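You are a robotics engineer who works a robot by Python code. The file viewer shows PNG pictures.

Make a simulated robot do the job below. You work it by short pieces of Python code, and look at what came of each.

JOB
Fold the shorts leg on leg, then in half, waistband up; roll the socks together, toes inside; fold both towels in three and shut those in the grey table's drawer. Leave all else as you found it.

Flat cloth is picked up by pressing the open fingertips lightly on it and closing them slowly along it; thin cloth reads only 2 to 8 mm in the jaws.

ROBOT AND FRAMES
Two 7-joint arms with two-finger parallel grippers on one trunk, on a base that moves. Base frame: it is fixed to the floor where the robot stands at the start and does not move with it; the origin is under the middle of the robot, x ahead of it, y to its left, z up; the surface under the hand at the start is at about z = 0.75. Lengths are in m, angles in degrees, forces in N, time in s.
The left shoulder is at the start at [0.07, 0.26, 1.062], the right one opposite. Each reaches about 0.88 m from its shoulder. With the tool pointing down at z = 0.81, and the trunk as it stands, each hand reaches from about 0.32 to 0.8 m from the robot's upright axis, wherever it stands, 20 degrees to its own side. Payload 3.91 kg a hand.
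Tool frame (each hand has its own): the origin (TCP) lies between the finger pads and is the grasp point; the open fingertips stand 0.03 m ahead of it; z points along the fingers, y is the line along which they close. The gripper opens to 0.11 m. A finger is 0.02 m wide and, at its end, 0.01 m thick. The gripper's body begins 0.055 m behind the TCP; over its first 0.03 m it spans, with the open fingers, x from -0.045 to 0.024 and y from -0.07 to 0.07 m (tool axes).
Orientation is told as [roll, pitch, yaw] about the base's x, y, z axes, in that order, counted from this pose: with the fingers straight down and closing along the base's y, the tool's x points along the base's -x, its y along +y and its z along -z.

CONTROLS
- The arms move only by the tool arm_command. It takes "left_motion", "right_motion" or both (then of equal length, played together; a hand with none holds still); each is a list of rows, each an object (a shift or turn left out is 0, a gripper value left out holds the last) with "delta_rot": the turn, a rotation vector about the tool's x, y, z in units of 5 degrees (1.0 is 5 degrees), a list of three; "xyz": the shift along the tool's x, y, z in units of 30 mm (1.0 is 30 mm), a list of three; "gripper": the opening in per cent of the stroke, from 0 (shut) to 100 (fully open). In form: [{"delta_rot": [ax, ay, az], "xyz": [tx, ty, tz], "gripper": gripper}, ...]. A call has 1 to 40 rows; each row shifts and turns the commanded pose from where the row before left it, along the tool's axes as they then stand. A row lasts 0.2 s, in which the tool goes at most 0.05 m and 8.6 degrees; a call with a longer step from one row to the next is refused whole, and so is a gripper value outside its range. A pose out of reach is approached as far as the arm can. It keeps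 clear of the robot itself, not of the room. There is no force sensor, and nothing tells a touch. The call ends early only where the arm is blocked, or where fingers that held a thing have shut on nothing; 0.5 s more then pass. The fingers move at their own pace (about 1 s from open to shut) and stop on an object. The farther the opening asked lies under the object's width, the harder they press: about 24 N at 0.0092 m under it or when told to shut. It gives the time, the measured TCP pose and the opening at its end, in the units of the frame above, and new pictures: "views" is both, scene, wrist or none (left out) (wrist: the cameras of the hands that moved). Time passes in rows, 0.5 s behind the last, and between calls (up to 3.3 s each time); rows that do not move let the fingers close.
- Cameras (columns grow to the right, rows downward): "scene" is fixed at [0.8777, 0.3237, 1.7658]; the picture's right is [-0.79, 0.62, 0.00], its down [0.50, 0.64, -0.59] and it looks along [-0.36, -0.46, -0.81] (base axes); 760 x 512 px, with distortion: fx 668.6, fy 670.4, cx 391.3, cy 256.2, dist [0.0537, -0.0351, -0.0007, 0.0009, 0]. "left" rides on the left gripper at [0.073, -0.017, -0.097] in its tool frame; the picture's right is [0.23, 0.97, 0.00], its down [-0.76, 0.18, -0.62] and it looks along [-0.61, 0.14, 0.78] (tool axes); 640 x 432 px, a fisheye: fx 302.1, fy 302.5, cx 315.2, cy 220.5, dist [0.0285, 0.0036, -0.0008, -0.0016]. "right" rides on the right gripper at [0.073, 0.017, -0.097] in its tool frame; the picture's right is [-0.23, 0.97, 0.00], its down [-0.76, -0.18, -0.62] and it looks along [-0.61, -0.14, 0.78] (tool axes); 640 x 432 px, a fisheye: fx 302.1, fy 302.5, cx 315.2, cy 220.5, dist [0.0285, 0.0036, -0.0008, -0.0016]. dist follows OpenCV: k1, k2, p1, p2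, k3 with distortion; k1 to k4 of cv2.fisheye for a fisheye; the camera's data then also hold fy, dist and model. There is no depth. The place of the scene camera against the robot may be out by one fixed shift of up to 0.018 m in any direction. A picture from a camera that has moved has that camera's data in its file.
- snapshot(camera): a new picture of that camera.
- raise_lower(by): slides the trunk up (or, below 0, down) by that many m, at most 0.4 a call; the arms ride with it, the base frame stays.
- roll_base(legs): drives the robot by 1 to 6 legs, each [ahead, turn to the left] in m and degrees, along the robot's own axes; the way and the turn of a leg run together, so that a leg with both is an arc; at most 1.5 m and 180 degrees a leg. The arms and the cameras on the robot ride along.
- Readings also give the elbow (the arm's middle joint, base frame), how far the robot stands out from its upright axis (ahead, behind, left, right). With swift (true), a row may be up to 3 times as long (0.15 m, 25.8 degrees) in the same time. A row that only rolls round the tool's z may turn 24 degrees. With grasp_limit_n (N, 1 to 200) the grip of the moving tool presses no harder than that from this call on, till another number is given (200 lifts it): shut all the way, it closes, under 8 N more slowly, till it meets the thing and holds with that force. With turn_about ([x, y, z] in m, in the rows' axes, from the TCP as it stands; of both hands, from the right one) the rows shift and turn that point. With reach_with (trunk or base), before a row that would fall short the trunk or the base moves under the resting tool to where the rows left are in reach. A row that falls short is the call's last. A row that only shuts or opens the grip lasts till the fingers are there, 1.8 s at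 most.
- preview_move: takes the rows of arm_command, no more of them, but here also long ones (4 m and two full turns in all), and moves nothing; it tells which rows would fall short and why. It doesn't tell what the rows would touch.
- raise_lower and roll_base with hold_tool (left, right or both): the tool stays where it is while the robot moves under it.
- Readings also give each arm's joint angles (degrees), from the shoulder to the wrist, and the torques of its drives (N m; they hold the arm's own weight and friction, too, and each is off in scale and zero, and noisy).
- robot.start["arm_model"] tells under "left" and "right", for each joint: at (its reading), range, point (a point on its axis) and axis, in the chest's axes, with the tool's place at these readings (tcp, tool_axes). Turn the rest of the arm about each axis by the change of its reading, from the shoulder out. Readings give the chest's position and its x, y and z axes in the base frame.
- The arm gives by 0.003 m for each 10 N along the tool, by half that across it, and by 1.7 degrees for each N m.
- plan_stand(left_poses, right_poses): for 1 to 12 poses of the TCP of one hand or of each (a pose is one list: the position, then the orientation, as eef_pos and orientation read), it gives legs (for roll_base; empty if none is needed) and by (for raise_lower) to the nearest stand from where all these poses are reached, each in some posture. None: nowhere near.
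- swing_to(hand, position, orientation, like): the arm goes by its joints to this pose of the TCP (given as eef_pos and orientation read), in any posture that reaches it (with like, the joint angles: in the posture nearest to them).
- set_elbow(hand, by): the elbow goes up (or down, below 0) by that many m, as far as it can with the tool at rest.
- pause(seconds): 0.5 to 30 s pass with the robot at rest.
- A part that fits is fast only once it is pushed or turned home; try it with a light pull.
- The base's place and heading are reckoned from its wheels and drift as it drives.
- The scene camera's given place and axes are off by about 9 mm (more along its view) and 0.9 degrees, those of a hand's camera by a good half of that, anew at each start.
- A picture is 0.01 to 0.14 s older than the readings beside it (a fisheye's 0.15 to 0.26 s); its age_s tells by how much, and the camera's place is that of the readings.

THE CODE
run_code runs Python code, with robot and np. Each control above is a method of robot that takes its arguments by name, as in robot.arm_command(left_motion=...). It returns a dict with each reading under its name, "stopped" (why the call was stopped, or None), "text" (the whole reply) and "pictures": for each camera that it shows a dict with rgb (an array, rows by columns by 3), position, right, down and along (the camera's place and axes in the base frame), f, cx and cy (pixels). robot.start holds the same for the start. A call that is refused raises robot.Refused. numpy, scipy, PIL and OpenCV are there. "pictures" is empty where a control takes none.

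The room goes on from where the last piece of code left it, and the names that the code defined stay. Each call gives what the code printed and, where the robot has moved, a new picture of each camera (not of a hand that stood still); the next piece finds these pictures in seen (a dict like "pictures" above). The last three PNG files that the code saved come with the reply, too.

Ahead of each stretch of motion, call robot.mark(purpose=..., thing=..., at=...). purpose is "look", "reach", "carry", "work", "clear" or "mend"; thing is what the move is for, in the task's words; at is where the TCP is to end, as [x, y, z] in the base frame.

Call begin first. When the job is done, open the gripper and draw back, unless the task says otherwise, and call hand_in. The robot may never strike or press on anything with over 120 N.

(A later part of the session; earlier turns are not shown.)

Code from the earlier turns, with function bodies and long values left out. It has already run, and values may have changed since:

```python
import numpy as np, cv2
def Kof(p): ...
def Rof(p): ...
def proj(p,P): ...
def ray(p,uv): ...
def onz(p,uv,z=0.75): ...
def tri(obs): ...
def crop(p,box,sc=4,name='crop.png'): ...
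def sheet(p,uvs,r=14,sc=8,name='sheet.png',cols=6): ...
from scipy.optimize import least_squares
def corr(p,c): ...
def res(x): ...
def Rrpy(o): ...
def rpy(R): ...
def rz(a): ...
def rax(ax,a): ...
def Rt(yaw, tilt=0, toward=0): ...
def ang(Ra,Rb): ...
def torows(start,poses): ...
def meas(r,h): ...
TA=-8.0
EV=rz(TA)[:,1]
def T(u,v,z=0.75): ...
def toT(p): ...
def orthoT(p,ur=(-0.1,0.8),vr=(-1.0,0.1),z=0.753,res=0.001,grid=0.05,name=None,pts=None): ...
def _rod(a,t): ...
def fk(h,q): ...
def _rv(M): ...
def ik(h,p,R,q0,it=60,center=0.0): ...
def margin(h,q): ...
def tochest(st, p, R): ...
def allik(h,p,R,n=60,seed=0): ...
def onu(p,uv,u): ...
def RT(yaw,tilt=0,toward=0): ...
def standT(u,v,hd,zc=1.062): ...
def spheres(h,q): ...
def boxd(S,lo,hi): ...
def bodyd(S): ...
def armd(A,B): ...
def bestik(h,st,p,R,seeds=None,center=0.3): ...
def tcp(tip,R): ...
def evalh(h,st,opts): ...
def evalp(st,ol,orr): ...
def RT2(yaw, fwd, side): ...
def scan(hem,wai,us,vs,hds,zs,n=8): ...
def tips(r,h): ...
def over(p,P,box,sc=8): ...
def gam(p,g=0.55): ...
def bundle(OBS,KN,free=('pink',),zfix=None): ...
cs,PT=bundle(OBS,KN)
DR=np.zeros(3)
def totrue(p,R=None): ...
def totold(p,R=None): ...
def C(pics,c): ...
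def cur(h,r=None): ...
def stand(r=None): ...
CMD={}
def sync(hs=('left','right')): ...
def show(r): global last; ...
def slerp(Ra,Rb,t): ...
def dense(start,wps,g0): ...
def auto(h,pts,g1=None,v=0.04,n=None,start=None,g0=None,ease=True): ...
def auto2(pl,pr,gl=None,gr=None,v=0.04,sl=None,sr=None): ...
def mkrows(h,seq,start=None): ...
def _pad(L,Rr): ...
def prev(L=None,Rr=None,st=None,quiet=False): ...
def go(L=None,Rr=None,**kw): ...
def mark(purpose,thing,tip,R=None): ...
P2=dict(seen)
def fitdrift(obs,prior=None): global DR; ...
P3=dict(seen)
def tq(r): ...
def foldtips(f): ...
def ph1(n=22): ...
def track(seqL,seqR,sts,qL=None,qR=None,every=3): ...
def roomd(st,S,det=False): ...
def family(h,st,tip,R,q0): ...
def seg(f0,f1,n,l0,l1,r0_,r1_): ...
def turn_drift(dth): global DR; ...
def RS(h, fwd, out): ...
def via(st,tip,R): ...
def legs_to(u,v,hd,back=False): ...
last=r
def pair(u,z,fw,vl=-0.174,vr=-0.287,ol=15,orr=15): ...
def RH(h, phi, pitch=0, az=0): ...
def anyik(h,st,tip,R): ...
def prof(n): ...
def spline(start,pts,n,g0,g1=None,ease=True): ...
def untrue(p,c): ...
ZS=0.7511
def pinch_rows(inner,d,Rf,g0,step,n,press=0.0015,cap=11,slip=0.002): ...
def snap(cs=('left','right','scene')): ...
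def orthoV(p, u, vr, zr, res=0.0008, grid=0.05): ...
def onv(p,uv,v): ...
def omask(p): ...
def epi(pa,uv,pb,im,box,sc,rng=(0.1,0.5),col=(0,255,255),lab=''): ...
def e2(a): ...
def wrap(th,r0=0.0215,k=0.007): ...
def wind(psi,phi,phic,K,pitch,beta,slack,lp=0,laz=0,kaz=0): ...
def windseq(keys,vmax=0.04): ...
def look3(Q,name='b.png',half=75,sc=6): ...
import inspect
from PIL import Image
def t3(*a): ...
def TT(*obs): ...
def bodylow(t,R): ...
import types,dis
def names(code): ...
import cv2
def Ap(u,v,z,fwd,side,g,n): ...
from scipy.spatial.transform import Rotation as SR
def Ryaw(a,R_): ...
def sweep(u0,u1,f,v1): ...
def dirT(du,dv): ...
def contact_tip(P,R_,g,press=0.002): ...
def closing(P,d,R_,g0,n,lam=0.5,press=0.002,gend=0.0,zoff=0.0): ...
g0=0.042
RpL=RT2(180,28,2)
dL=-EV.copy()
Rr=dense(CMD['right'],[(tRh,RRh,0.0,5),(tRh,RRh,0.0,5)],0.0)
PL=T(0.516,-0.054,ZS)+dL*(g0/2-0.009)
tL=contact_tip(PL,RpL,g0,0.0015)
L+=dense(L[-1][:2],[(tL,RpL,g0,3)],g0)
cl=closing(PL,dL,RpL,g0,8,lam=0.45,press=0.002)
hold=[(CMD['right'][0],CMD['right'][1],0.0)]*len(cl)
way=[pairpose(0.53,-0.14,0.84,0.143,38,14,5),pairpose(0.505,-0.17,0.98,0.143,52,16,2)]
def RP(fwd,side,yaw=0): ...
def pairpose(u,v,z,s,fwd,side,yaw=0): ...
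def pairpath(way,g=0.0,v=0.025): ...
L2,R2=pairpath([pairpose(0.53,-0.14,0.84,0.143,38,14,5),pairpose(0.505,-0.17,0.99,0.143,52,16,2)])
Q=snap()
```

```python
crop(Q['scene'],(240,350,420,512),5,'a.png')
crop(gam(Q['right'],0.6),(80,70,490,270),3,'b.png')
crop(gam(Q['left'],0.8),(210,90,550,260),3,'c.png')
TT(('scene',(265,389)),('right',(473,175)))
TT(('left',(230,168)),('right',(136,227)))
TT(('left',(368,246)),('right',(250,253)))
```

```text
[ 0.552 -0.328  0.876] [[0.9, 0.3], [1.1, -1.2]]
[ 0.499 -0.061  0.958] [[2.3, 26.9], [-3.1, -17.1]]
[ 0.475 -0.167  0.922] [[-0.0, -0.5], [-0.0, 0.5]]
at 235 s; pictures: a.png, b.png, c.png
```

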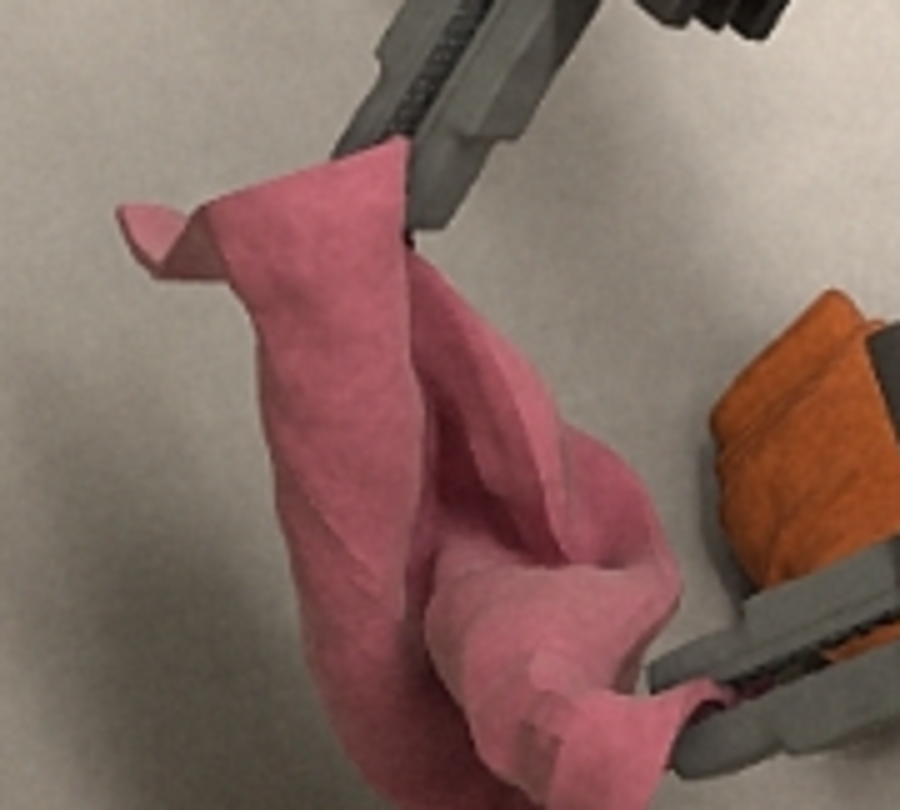

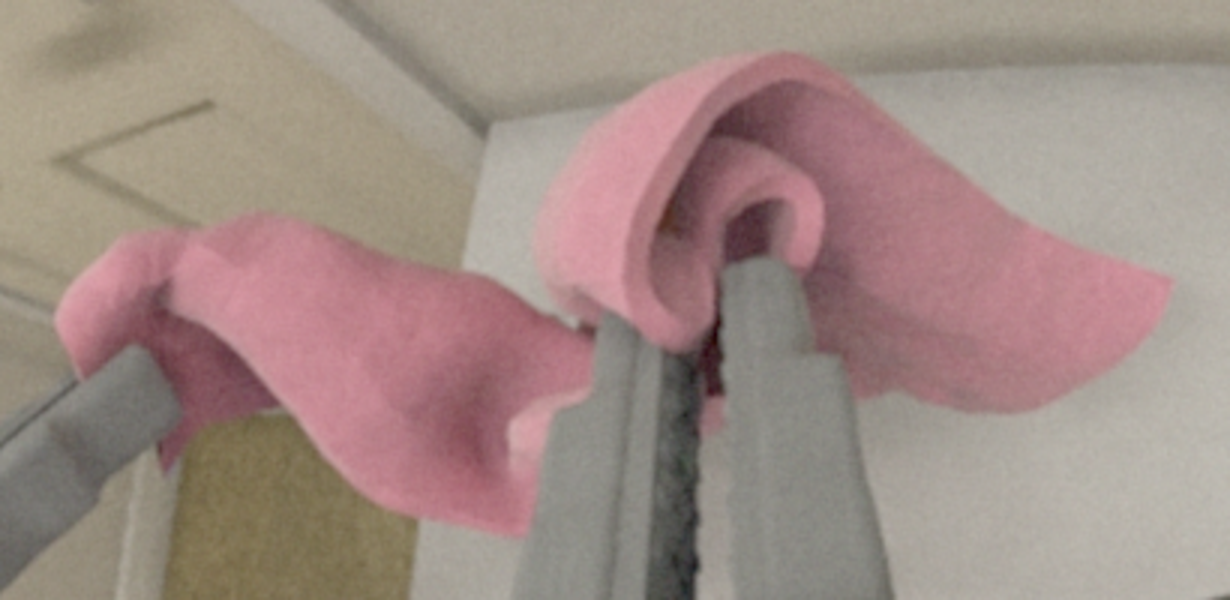

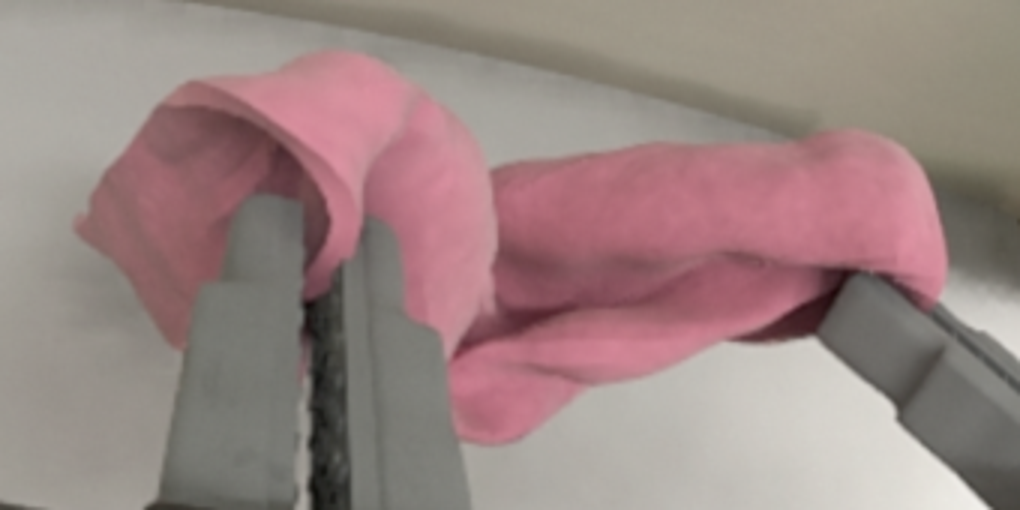

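```python
L2,R2=pairpath([pairpose(0.46,-0.27,1.03,0.215,55,12,0)],v=0.025)
prev(L2,R2)
o=track(L2,R2,[stand()]*len(L2))
mark('work','pink towel',*L2[-1][:2])
r=go(L2,R2)
Q=snap()
crop(Q['scene'],(240,280,460,512),4,'a.png')
```

```text
preview: every row is in reach
0 hd 5 e 0.000 0.000 [ 96.  32. -90.  98. -49. -29. -45.] [ 96.  15. -88.  92. -62. -40. -28.] arms 0.053 body 0.131 0.097 room 0.221 0.096
3 hd 5 e 0.000 0.000 [ 97.  29. -87. 102. -57. -34. -38.] [104.  22. -97. 104. -64. -38. -16.] arms 0.077 body 0.125 0.109 room 0.240 0.090
6 hd 5 e 0.000 0.000 [103.  25. -92. 106. -60. -36. -28.] [ 112.   28. -103.  114.  -65.  -38.   -9.] arms 0.101 body 0.116 0.120 room 0.259 0.051
7 hd 5 e 0.000 0.000 [104.  24. -93. 106. -60. -36. -26.] [ 113.   29. -104.  116.  -65.  -38.   -8.] arms 0.105 body 0.114 0.122 room 0.262 0.047
t 238.4 stopped None | standT [-0.204 -0.291  1.131] 5.4
  left tip [ 0.46  -0.162  1.028] err [ 0.4  0.2 -1.5] 0.2 rpyT [ 12.  55. 180.] gap 0.0044 q [105, 25, -95, 107, -59, -35, -26]
  right tip [ 0.461 -0.379  1.03 ] err [ 0.6 -1.3  0.3] 0.4 rpyT [-12.  55. 180.] gap 0.0068 q [108, 30, -96, 115, -71, -38, -9]
at 239 s; pictures: scene, right, left, a.png
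```

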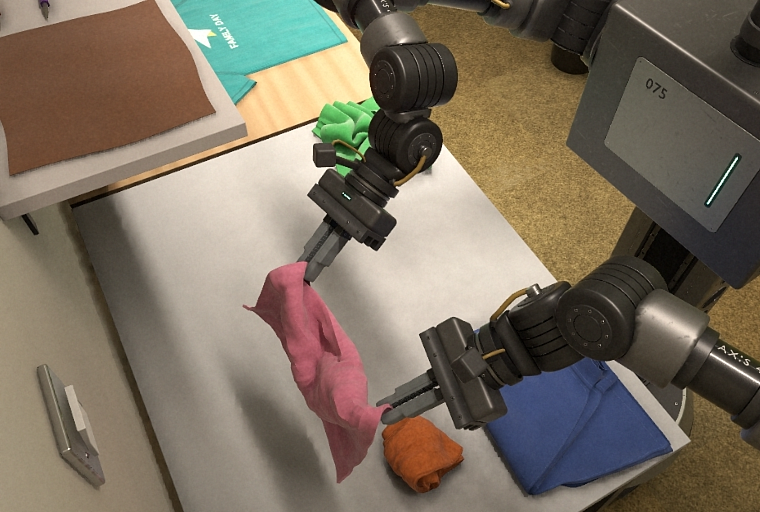

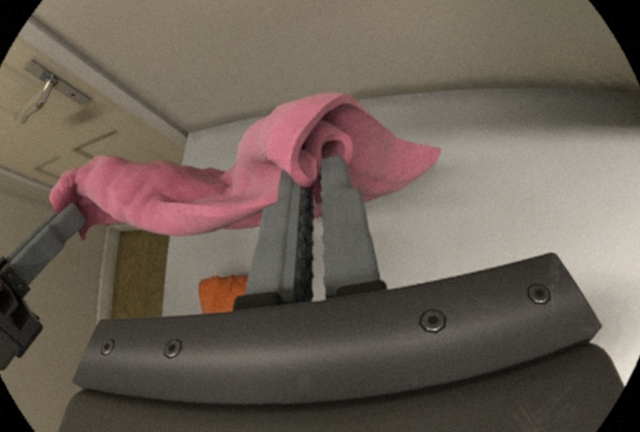

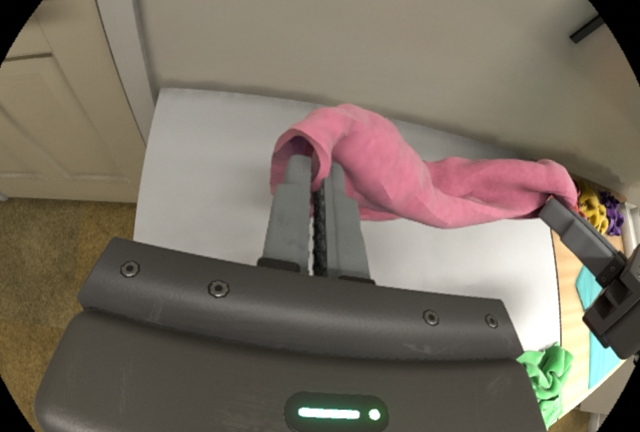

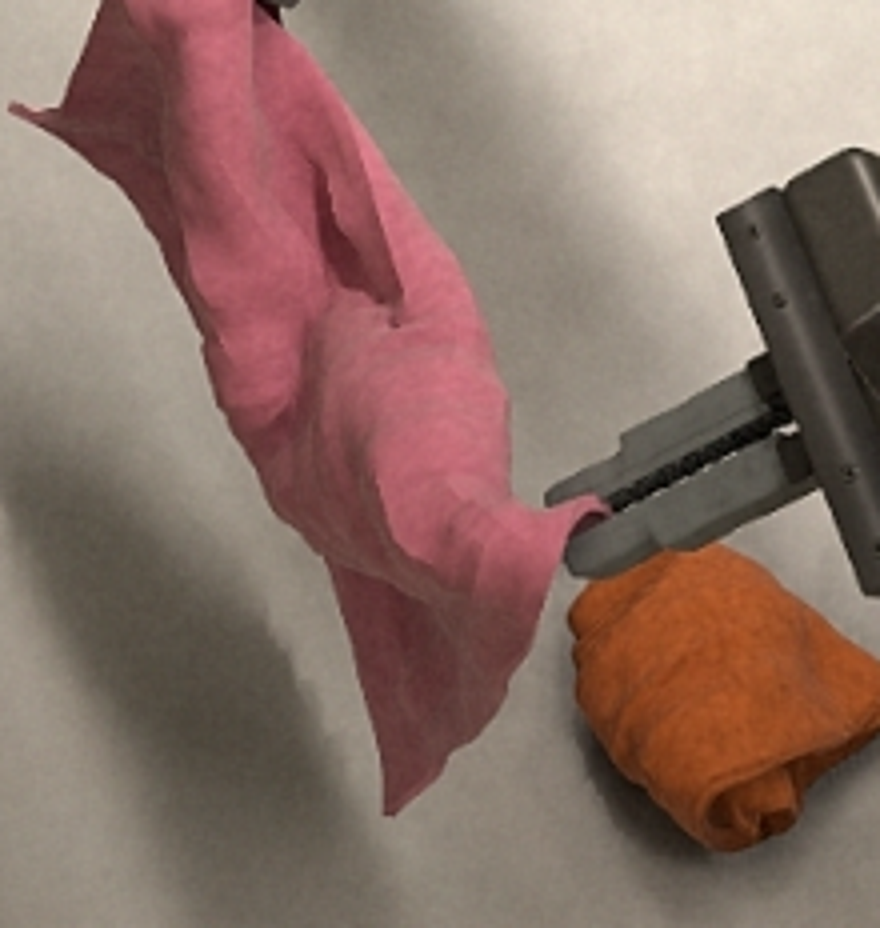

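```python
TT(('scene',(243,306)),('right',(440,150)))
TT(('scene',(337,483)),('left',(273,190)))
TT(('left',(445,228)),('right',(170,235)))
TT(('left',(445,228)),('right',(170,235)),('scene',(365,385)))
crop(gam(Q['right'],0.6),(40,70,460,270),3,'b.png')
crop(gam(Q['left'],0.8),(250,90,600,260),3,'c.png')
tq(r)
```

```text
[ 0.532 -0.448  0.911] [[0.5, 0.2], [0.6, -0.8]]
[ 0.519 -0.174  0.841] [[-0.6, -1.0], [-1.3, 0.1]]
[ 0.443 -0.266  1.006] [[0.1, -0.6], [0.1, 0.5]]
[ 0.446 -0.244  0.996] [[-32.6, -2.3], [-10.1, 0.5], [-6.4, -18.6]]
  tq L [21.05, -0.6, 9.92, -2.78, 0.86, -0.57, 0.17] R [19.33, -0.67, 8.45, -2.21, 0.22, -0.73, -0.18]
at 239 s; pictures: b.png, c.png
```

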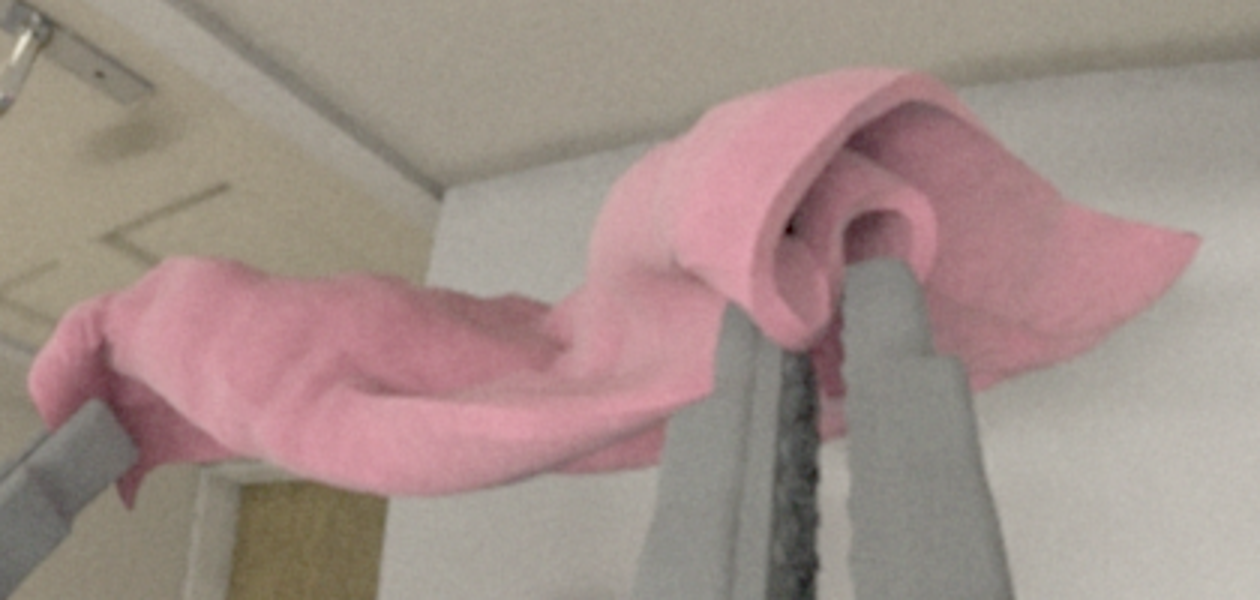

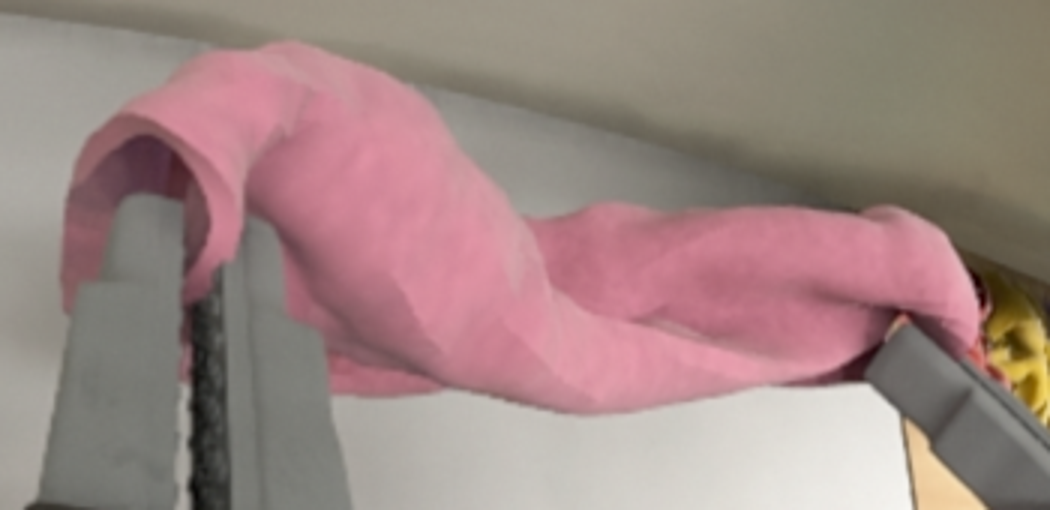

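```python
L2,R2=pairpath([pairpose(0.37,-0.30,1.03,0.252,25,8,0)],v=0.02)
prev(L2,R2)
o=track(L2,R2,[stand()]*len(L2))
mark('work','pink towel',*L2[-1][:2])
r=go(L2,R2)
Q=snap()
crop(Q['scene'],(260,230,480,470),4,'a.png')
tq(r)
```

```text
preview: every row is in reach
0 hd 5 e 0.000 0.000 [107.  24. -95. 107. -61. -32. -23.] [ 113.   30. -103.  116.  -67.  -35.   -7.] arms 0.106 body 0.112 0.122 room 0.268 0.045
3 hd 5 e 0.000 0.000 [ 117.   19. -102.  106.  -64.  -11.  -11.] [ 123.   31. -108.  117.  -67.  -13.   -2.] arms 0.117 body 0.098 0.122 room 0.265 0.038
6 hd 5 e 0.000 0.000 [ 123.   16. -106.  103.  -65.    6.   -7.] [ 127.   32. -109.  116.  -68.    4.   -2.] arms 0.125 body 0.088 0.123 room 0.264 0.036
t 243.1 stopped None | standT [-0.204 -0.291  1.13 ] 5.4
  left tip [ 0.37  -0.175  1.029] err [-0.1 -1.3 -0.6] 0.4 rpyT [  8.  25. 180.] gap 0.0046 q [120, 17, -102, 103, -69, 5, -9]
  right tip [ 0.37  -0.428  1.03 ] err [-0.2 -1.7  0.3] 0.4 rpyT [  -8.   25. -180.] gap 0.007 q [127, 32, -108, 116, -69, 4, -1]
  tq L [20.22, 0.26, 8.08, -4.35, -0.16, -0.5, 0.29] R [16.67, -1.22, 7.15, -3.73, -0.28, -0.45, -0.09]
at 243 s; pictures: scene, right, left, a.png
```

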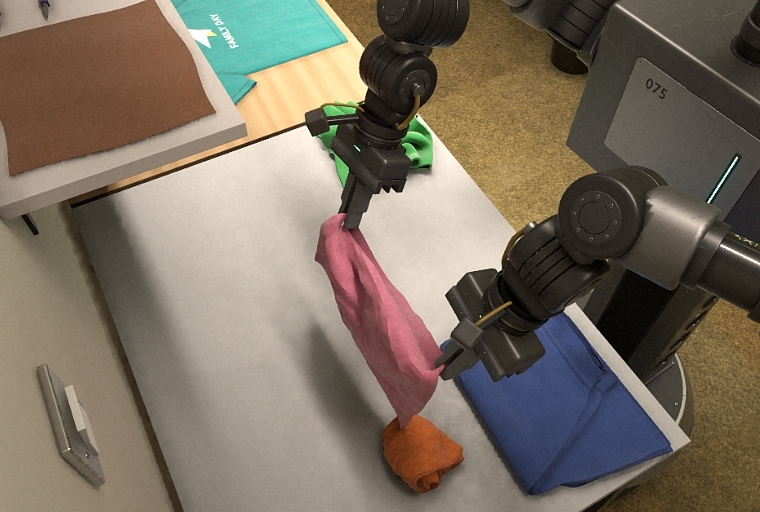

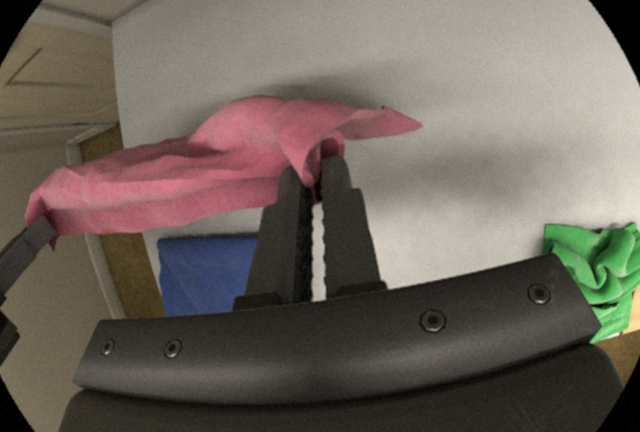

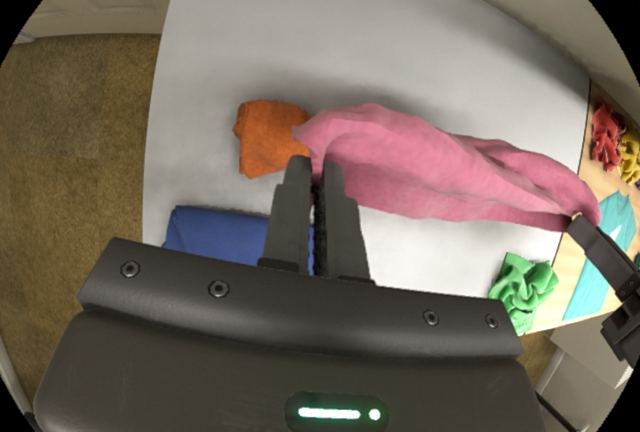

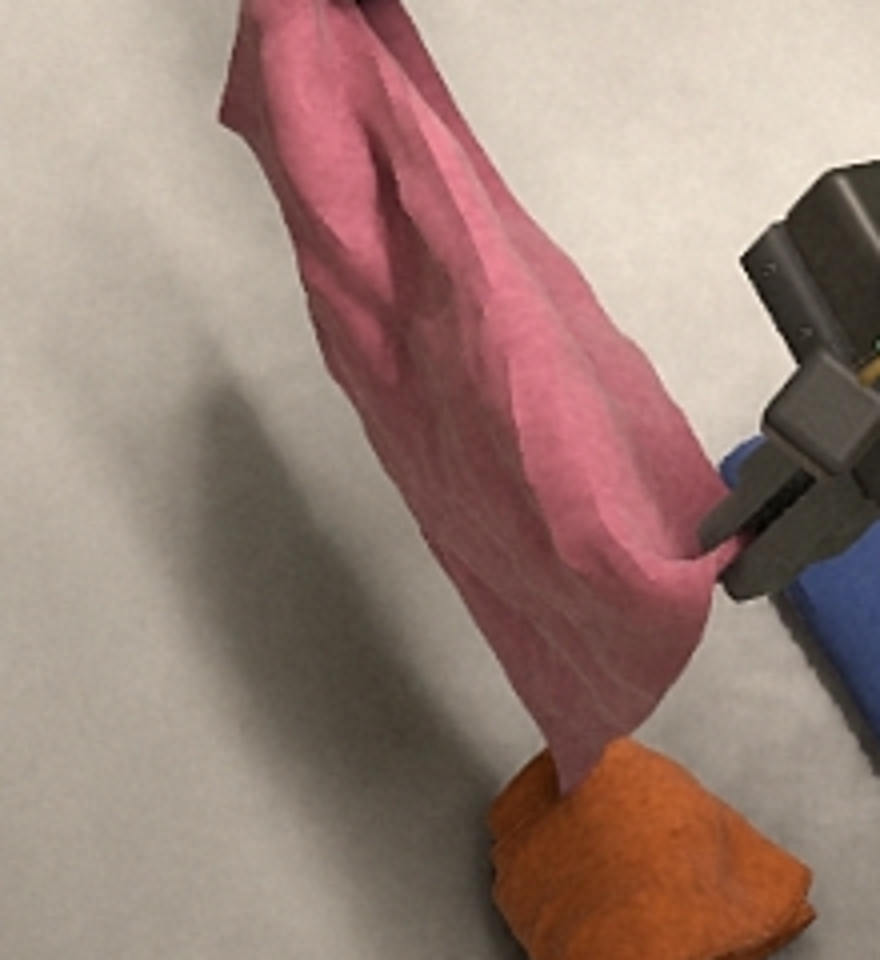

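```python
TT(('scene',(315,260)),('right',(422,125)))
TT(('scene',(402,428)),('left',(293,133)))
TT(('scene',(402,428)),('right',(200,135)))
crop(gam(Q['right'],0.6),(230,70,440,230),5,'b.png')
crop(gam(Q['left'],0.8),(270,80,620,250),3,'c.png')
crop(Q['scene'],(300,190,400,290),9,'a.png')
```

```text
[ 0.394 -0.496  0.875] [[1.1, -0.1], [0.5, -1.8]]
[ 0.397 -0.197  0.823] [[3.2, 1.7], [4.1, -2.0]]
[ 0.413 -0.212  0.808] [[-11.8, 2.2], [-2.1, 12.7]]
at 243 s; pictures: b.png, c.png, a.png
```

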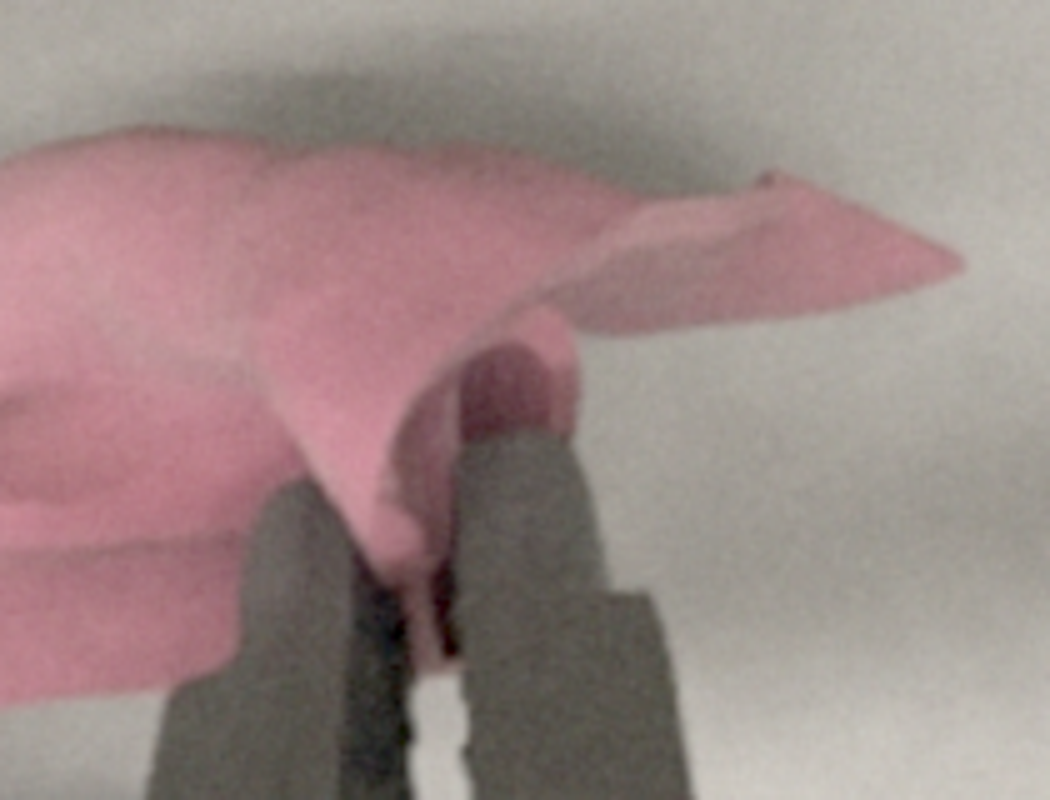

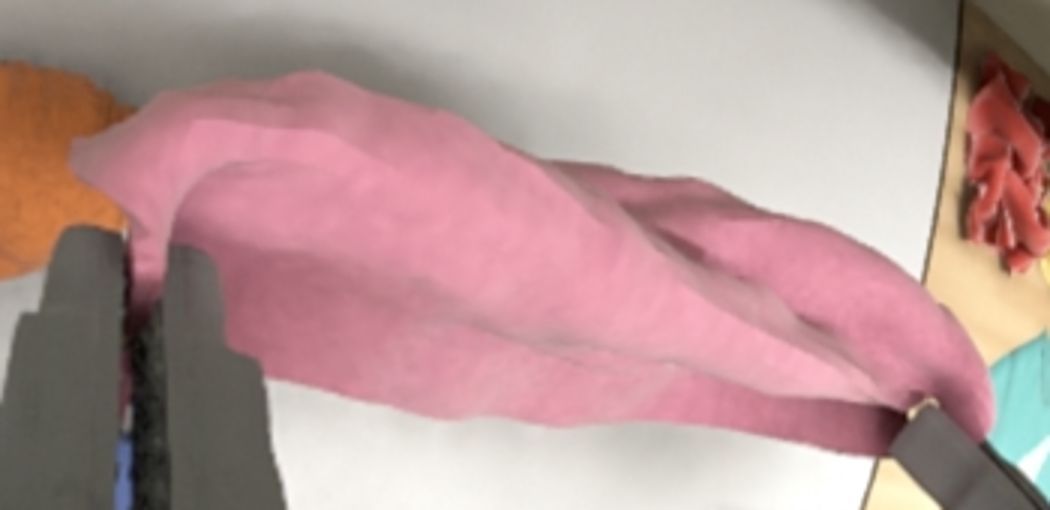

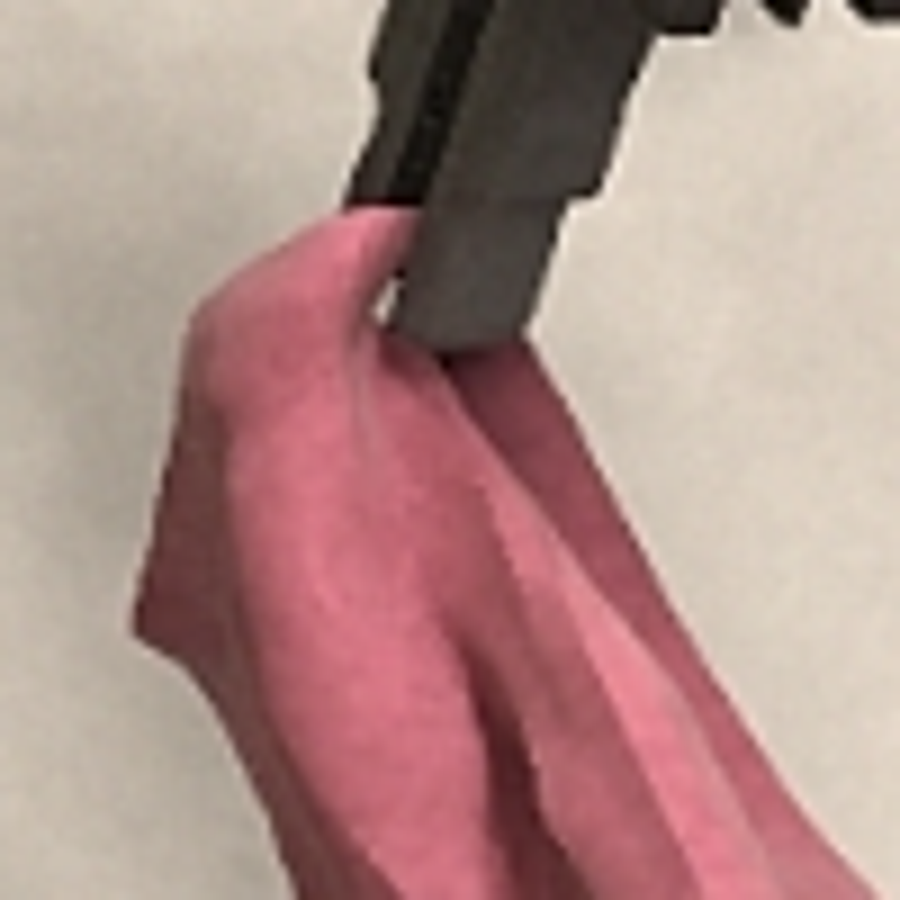

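```python
print(DR, {k:(toT(v).round(3) if np.ndim(v)==1 and len(v)==3 else v) for k,v in PT.items()})
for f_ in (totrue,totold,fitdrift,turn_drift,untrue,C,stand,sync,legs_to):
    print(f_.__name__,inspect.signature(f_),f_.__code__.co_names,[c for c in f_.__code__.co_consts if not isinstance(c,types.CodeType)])
print(stand())
print(legs_to(-0.30,-0.60,0,back=True))
print({k:v for k,v in last.items() if k not in('pictures','text')})
```

```text
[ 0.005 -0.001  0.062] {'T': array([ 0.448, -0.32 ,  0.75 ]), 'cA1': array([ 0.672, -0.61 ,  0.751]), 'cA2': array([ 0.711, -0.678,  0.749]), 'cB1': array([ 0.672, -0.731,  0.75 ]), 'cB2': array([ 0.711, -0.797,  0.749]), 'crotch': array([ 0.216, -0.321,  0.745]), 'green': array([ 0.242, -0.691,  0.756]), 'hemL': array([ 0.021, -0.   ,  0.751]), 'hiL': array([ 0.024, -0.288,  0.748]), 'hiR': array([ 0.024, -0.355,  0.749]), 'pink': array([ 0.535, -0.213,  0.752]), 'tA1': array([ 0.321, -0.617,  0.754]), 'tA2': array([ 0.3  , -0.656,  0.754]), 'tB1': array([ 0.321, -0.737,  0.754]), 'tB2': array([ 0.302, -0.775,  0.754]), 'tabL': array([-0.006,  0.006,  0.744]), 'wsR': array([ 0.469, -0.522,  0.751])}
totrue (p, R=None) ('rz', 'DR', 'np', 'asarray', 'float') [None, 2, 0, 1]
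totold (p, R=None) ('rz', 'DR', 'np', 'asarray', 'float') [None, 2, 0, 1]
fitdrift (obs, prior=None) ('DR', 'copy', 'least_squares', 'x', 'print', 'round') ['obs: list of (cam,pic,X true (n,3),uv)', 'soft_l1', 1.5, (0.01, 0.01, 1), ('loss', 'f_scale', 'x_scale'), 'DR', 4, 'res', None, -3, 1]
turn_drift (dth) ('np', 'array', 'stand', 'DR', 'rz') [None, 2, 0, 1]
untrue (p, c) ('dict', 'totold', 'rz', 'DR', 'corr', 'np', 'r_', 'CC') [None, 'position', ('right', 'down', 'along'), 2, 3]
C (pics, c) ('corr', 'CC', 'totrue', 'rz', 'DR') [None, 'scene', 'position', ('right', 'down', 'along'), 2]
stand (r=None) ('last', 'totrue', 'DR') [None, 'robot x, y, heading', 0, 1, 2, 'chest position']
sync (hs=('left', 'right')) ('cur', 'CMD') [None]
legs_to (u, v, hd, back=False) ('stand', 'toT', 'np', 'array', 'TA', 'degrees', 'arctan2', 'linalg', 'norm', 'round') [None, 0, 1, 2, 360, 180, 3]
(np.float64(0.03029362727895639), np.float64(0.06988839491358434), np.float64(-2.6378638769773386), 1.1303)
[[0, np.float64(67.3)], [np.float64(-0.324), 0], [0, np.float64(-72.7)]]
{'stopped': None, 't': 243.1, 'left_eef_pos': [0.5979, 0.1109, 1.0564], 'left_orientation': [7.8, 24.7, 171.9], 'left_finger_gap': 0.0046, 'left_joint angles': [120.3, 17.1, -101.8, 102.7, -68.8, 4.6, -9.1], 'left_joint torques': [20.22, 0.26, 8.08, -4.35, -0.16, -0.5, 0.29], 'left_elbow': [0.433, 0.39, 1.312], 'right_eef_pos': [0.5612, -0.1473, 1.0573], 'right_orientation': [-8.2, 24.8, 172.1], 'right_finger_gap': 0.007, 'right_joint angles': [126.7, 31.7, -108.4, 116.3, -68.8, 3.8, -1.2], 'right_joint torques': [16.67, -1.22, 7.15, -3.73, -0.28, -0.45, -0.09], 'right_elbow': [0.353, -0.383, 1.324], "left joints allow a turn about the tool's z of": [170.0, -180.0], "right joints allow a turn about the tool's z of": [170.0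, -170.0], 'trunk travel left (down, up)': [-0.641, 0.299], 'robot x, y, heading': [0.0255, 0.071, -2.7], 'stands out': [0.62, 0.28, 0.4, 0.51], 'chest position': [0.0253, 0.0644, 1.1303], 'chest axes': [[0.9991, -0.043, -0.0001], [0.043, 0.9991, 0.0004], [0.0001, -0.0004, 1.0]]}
at 243 s; pictures: none, as the robot has not moved
```

```python
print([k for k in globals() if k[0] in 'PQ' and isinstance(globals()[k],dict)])
S0=C(robot.start['pictures'],'scene')
crop(S0,(300,75,445,205),7,'a.png')
for nm in ['P2','P3']:
    P_=globals()[nm]; print(nm,toT(P_['left']['position']))
Image.fromarray(np.hstack([P2['left']['rgb'],P3['left']['rgb']])).save('/tmp/b.png')
a=orthoT(S0,(-0.05,0.35),(-1.0,-0.6),0.757,0.0005,0.05,'c.png')
```

```text
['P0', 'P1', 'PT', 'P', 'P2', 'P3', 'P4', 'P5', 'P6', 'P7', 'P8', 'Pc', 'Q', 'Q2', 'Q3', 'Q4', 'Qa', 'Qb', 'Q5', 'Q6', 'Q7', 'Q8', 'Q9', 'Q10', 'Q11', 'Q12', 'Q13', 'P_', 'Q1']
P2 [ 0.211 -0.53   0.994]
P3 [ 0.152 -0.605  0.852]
at 243 s; pictures: a.png, b.png, c.png
```

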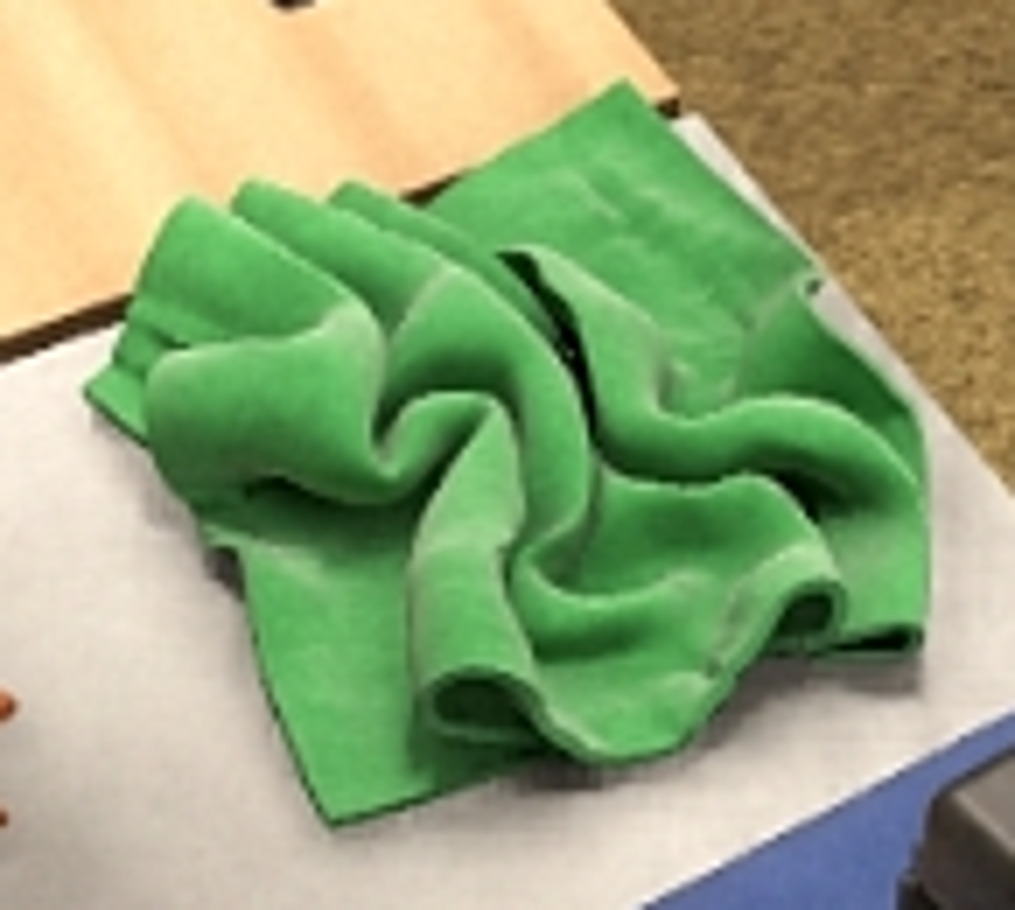

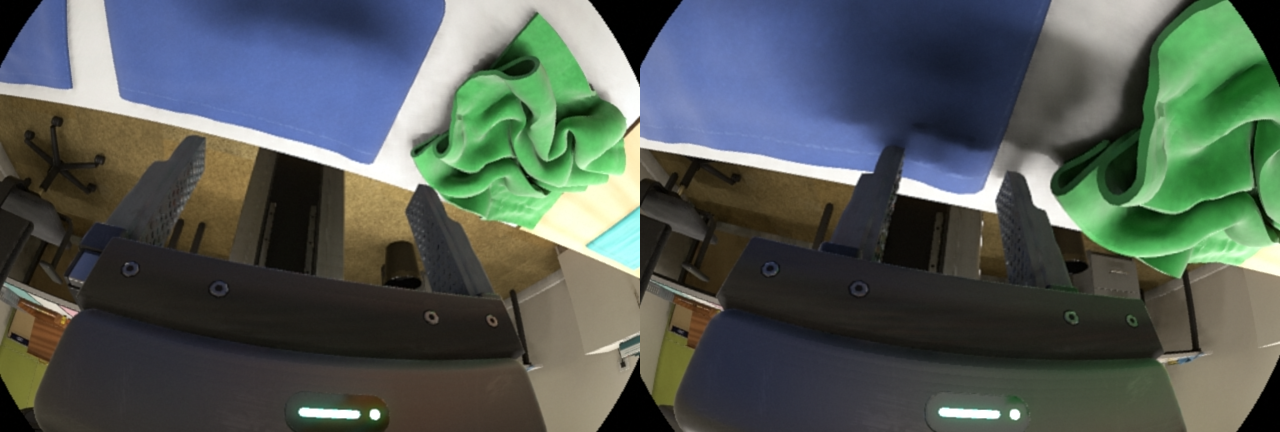

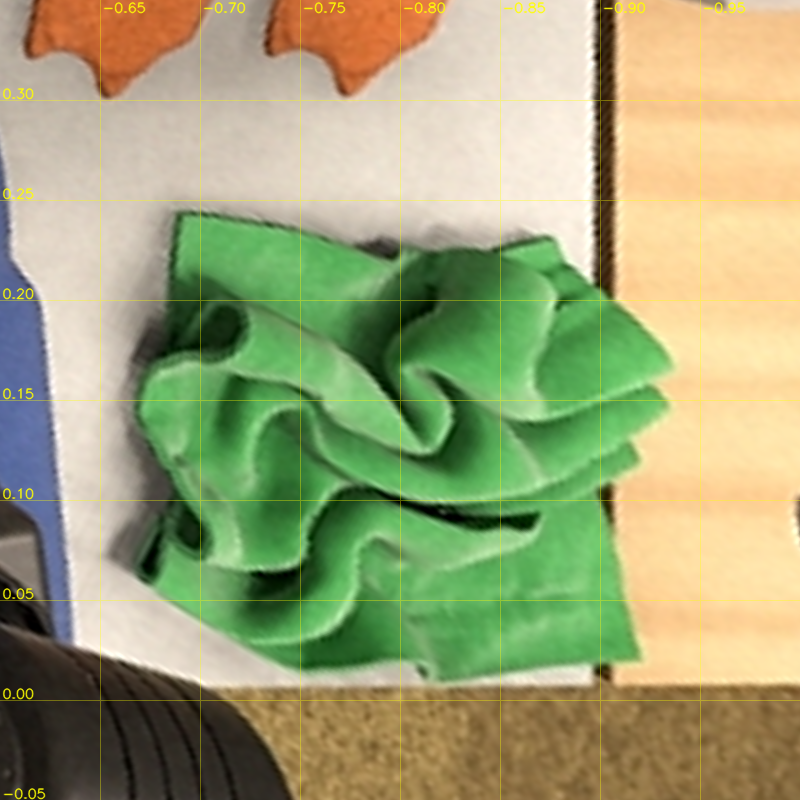

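```python
def simlegs(legs,u,v,hd):
    for a,t in legs:
        tr=np.radians(t); ch=a if abs(tr)<1e-6 else a*np.sin(tr/2)/(tr/2)
        m=np.radians(hd)+tr/2; u+=ch*np.cos(m); v+=ch*np.sin(m); hd+=t
    return np.array([u,v,hd])
def standuv():
    s=stand(); p=toT(np.array([s[0],s[1],0])); return p[0],p[1],s[2]-TA if abs(TA)>1 else s[2]-np.degrees(TA)
print(TA,standuv())
u_,v_,h_=standuv()
sol=least_squares(lambda x:simlegs([[-0.14,68],[x[0],0],[x[1],-68-h_]],u_,v_,h_)[:2]-[-0.30,-0.60],[-0.2,0.05]).x
legs=[[-0.14,68],[round(float(sol[0]),3),0],[round(float(sol[1]),3),round(float(-68-h_),1)]]
print(legs,simlegs(legs,u_,v_,h_))
# landmarks before the drive
for uv in [(440,344),(545,296),(528,494),(672,452)]:
    print(toT(onz(Q['scene'],uv,0.762)).round(3))
L2,R2=pairpath([pairpose(0.36,-0.27,1.075,0.25,22,8,1),pairpose(0.343,-0.135,1.09,0.248,18,8,5.4)],v=0.025)
prev(L2,R2)
```

```text
-8.0 (np.float64(-0.20369045020608043), np.float64(-0.2909917483694494), np.float64(5.362136123022662))
[[-0.14, 68], [-0.308, 0], [0.126, -73.4]] [-0.3   -0.6   -0.038]
[[ 0.258 -0.316  0.762]]
[[ 0.045 -0.308  0.762]]
[[ 0.273 -0.046  0.762]]
[[0.043 0.008 0.762]]
preview: every row is in reach
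at 246 s; pictures: scene
```

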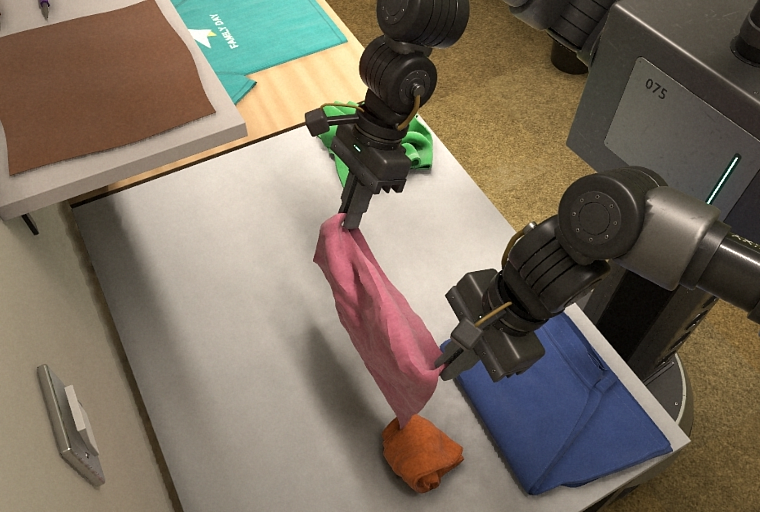

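```python
sol=least_squares(lambda x:simlegs([[-0.09,66],[x[0],0],[x[1],-66-h_]],u_,v_,h_)[:2]-[-0.30,-0.60],[-0.2,0.05]).x
legs=[[-0.09,66],[round(float(sol[0]),3),0],[round(float(sol[1]),3),round(float(-66-h_),1)]]
print(legs,simlegs(legs,u_,v_,h_))
mark('carry','pink towel',*pairpose(0.26,-0.49,1.09,0.248,18,8,0)[0])
r=go(L2,R2)
r=robot.roll_base(legs=legs); last=r; sync(); show(r)
Q=snap()
Image.fromarray(Q['left']['rgb']).save('/tmp/q_left.png')
Image.fromarray(Q['right']['rgb']).save('/tmp/q_right.png')
```

```text
[[-0.09, 66], [-0.327, 0], [0.099, -71.4]] [-0.3   -0.6   -0.038]
t 248.6 stopped None | standT [-0.204 -0.291  1.131] 5.4
  left tip [ 0.331 -0.013  1.089] err [-0.4 -1.1 -0.9] 0.4 rpyT [   8.   18. -175.] gap 0.0044 q [134, 35, -112, 105, -71, 22, -20]
  right tip [ 0.355 -0.26   1.09 ] err [ 0.  -1.3  0.2] 0.2 rpyT [  -8.   18. -175.] gap 0.0068 q [129, 7, -102, 92, -71, 21, -3]
t 257.6 stopped None | standT [-0.291 -0.608  1.131] -0.6
  left tip [ 0.269 -0.382  1.089] err [0. 0. 0.] 0.0 rpyT [  8.  18. 179.] gap 0.0042 q [134, 35, -112, 104, -71, 22, -20]
  right tip [ 0.267 -0.629  1.09 ] err [0. 0. 0.] 0.0 rpyT [ -8.  18. 179.] gap 0.0024 q [129, 7, -103, 92, -71, 21, -2]
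at 258 s; pictures: scene, right, left, q_left.png, q_right.png
```

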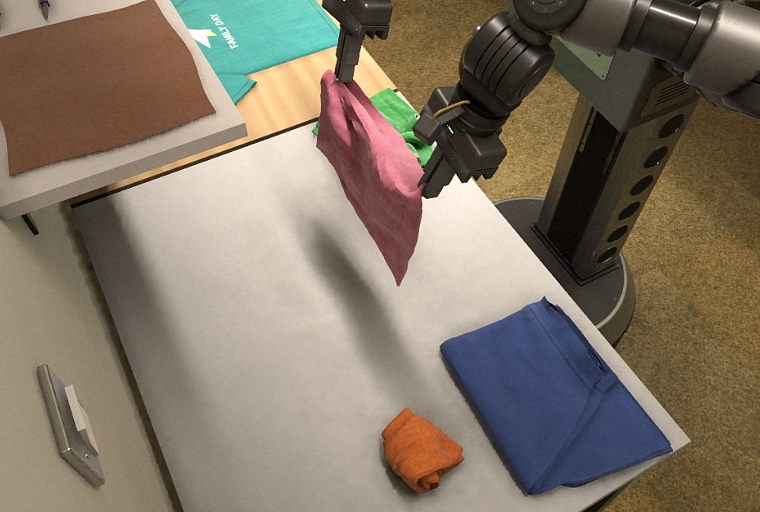

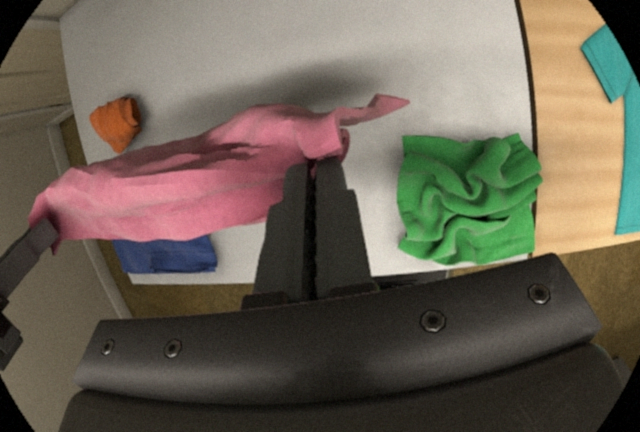

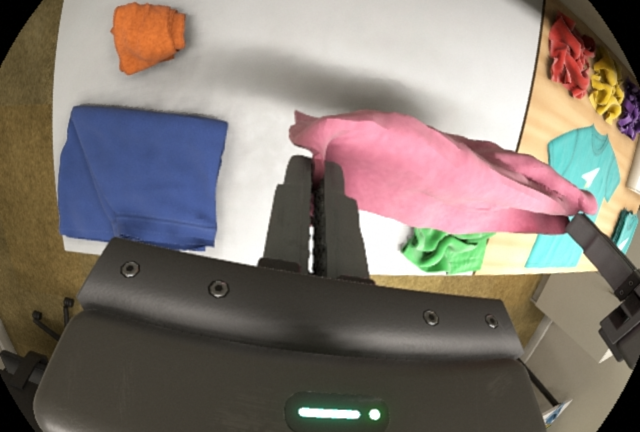

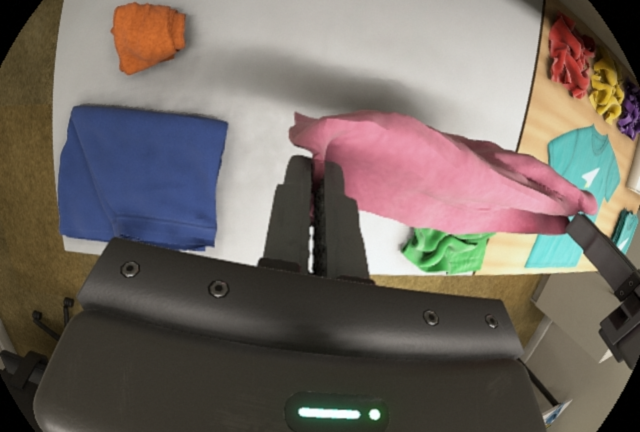

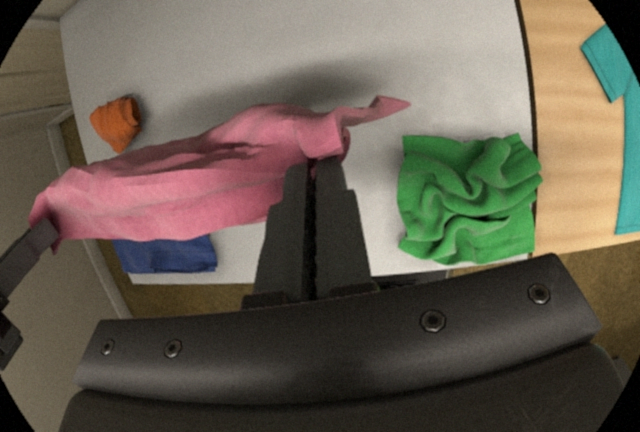

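```python
Qh=Q
crop(gam(Q['right'],0.6),(230,70,440,230),5,'b.png')
crop(Q['scene'],(295,30,455,300),3,'a.png')
def over2(p,name):
    im=np.ascontiguousarray(p['rgb'].copy()); im=cv2.resize(im,None,fx=2,fy=2,interpolation=cv2.INTER_CUBIC)
    P_=[T(0,v,ZS) for v in np.arange(-0.91,0.01,0.02)]+[T(u,-0.91,ZS) for u in np.arange(0,0.72,0.02)]+[T(u,0.008,ZS) for u in np.arange(0,0.72,0.02)]+[PT['green'],T(0.258,-0.316,0.762),T(0.273,-0.046,0.762)]
    for uv in proj(p,np.array(P_)):
        if np.all(np.isfinite(uv)): cv2.circle(im,(int(uv[0]*2+0.5),int(uv[1]*2+0.5)),2,(255,0,0),-1)
    return im
Image.fromarray(np.vstack([over2(Q['left'],0)[:620],over2(Q['right'],0)[:620]])).save('/tmp/c.png')
```

```text
at 258 s; pictures: b.png, a.png, c.png
```

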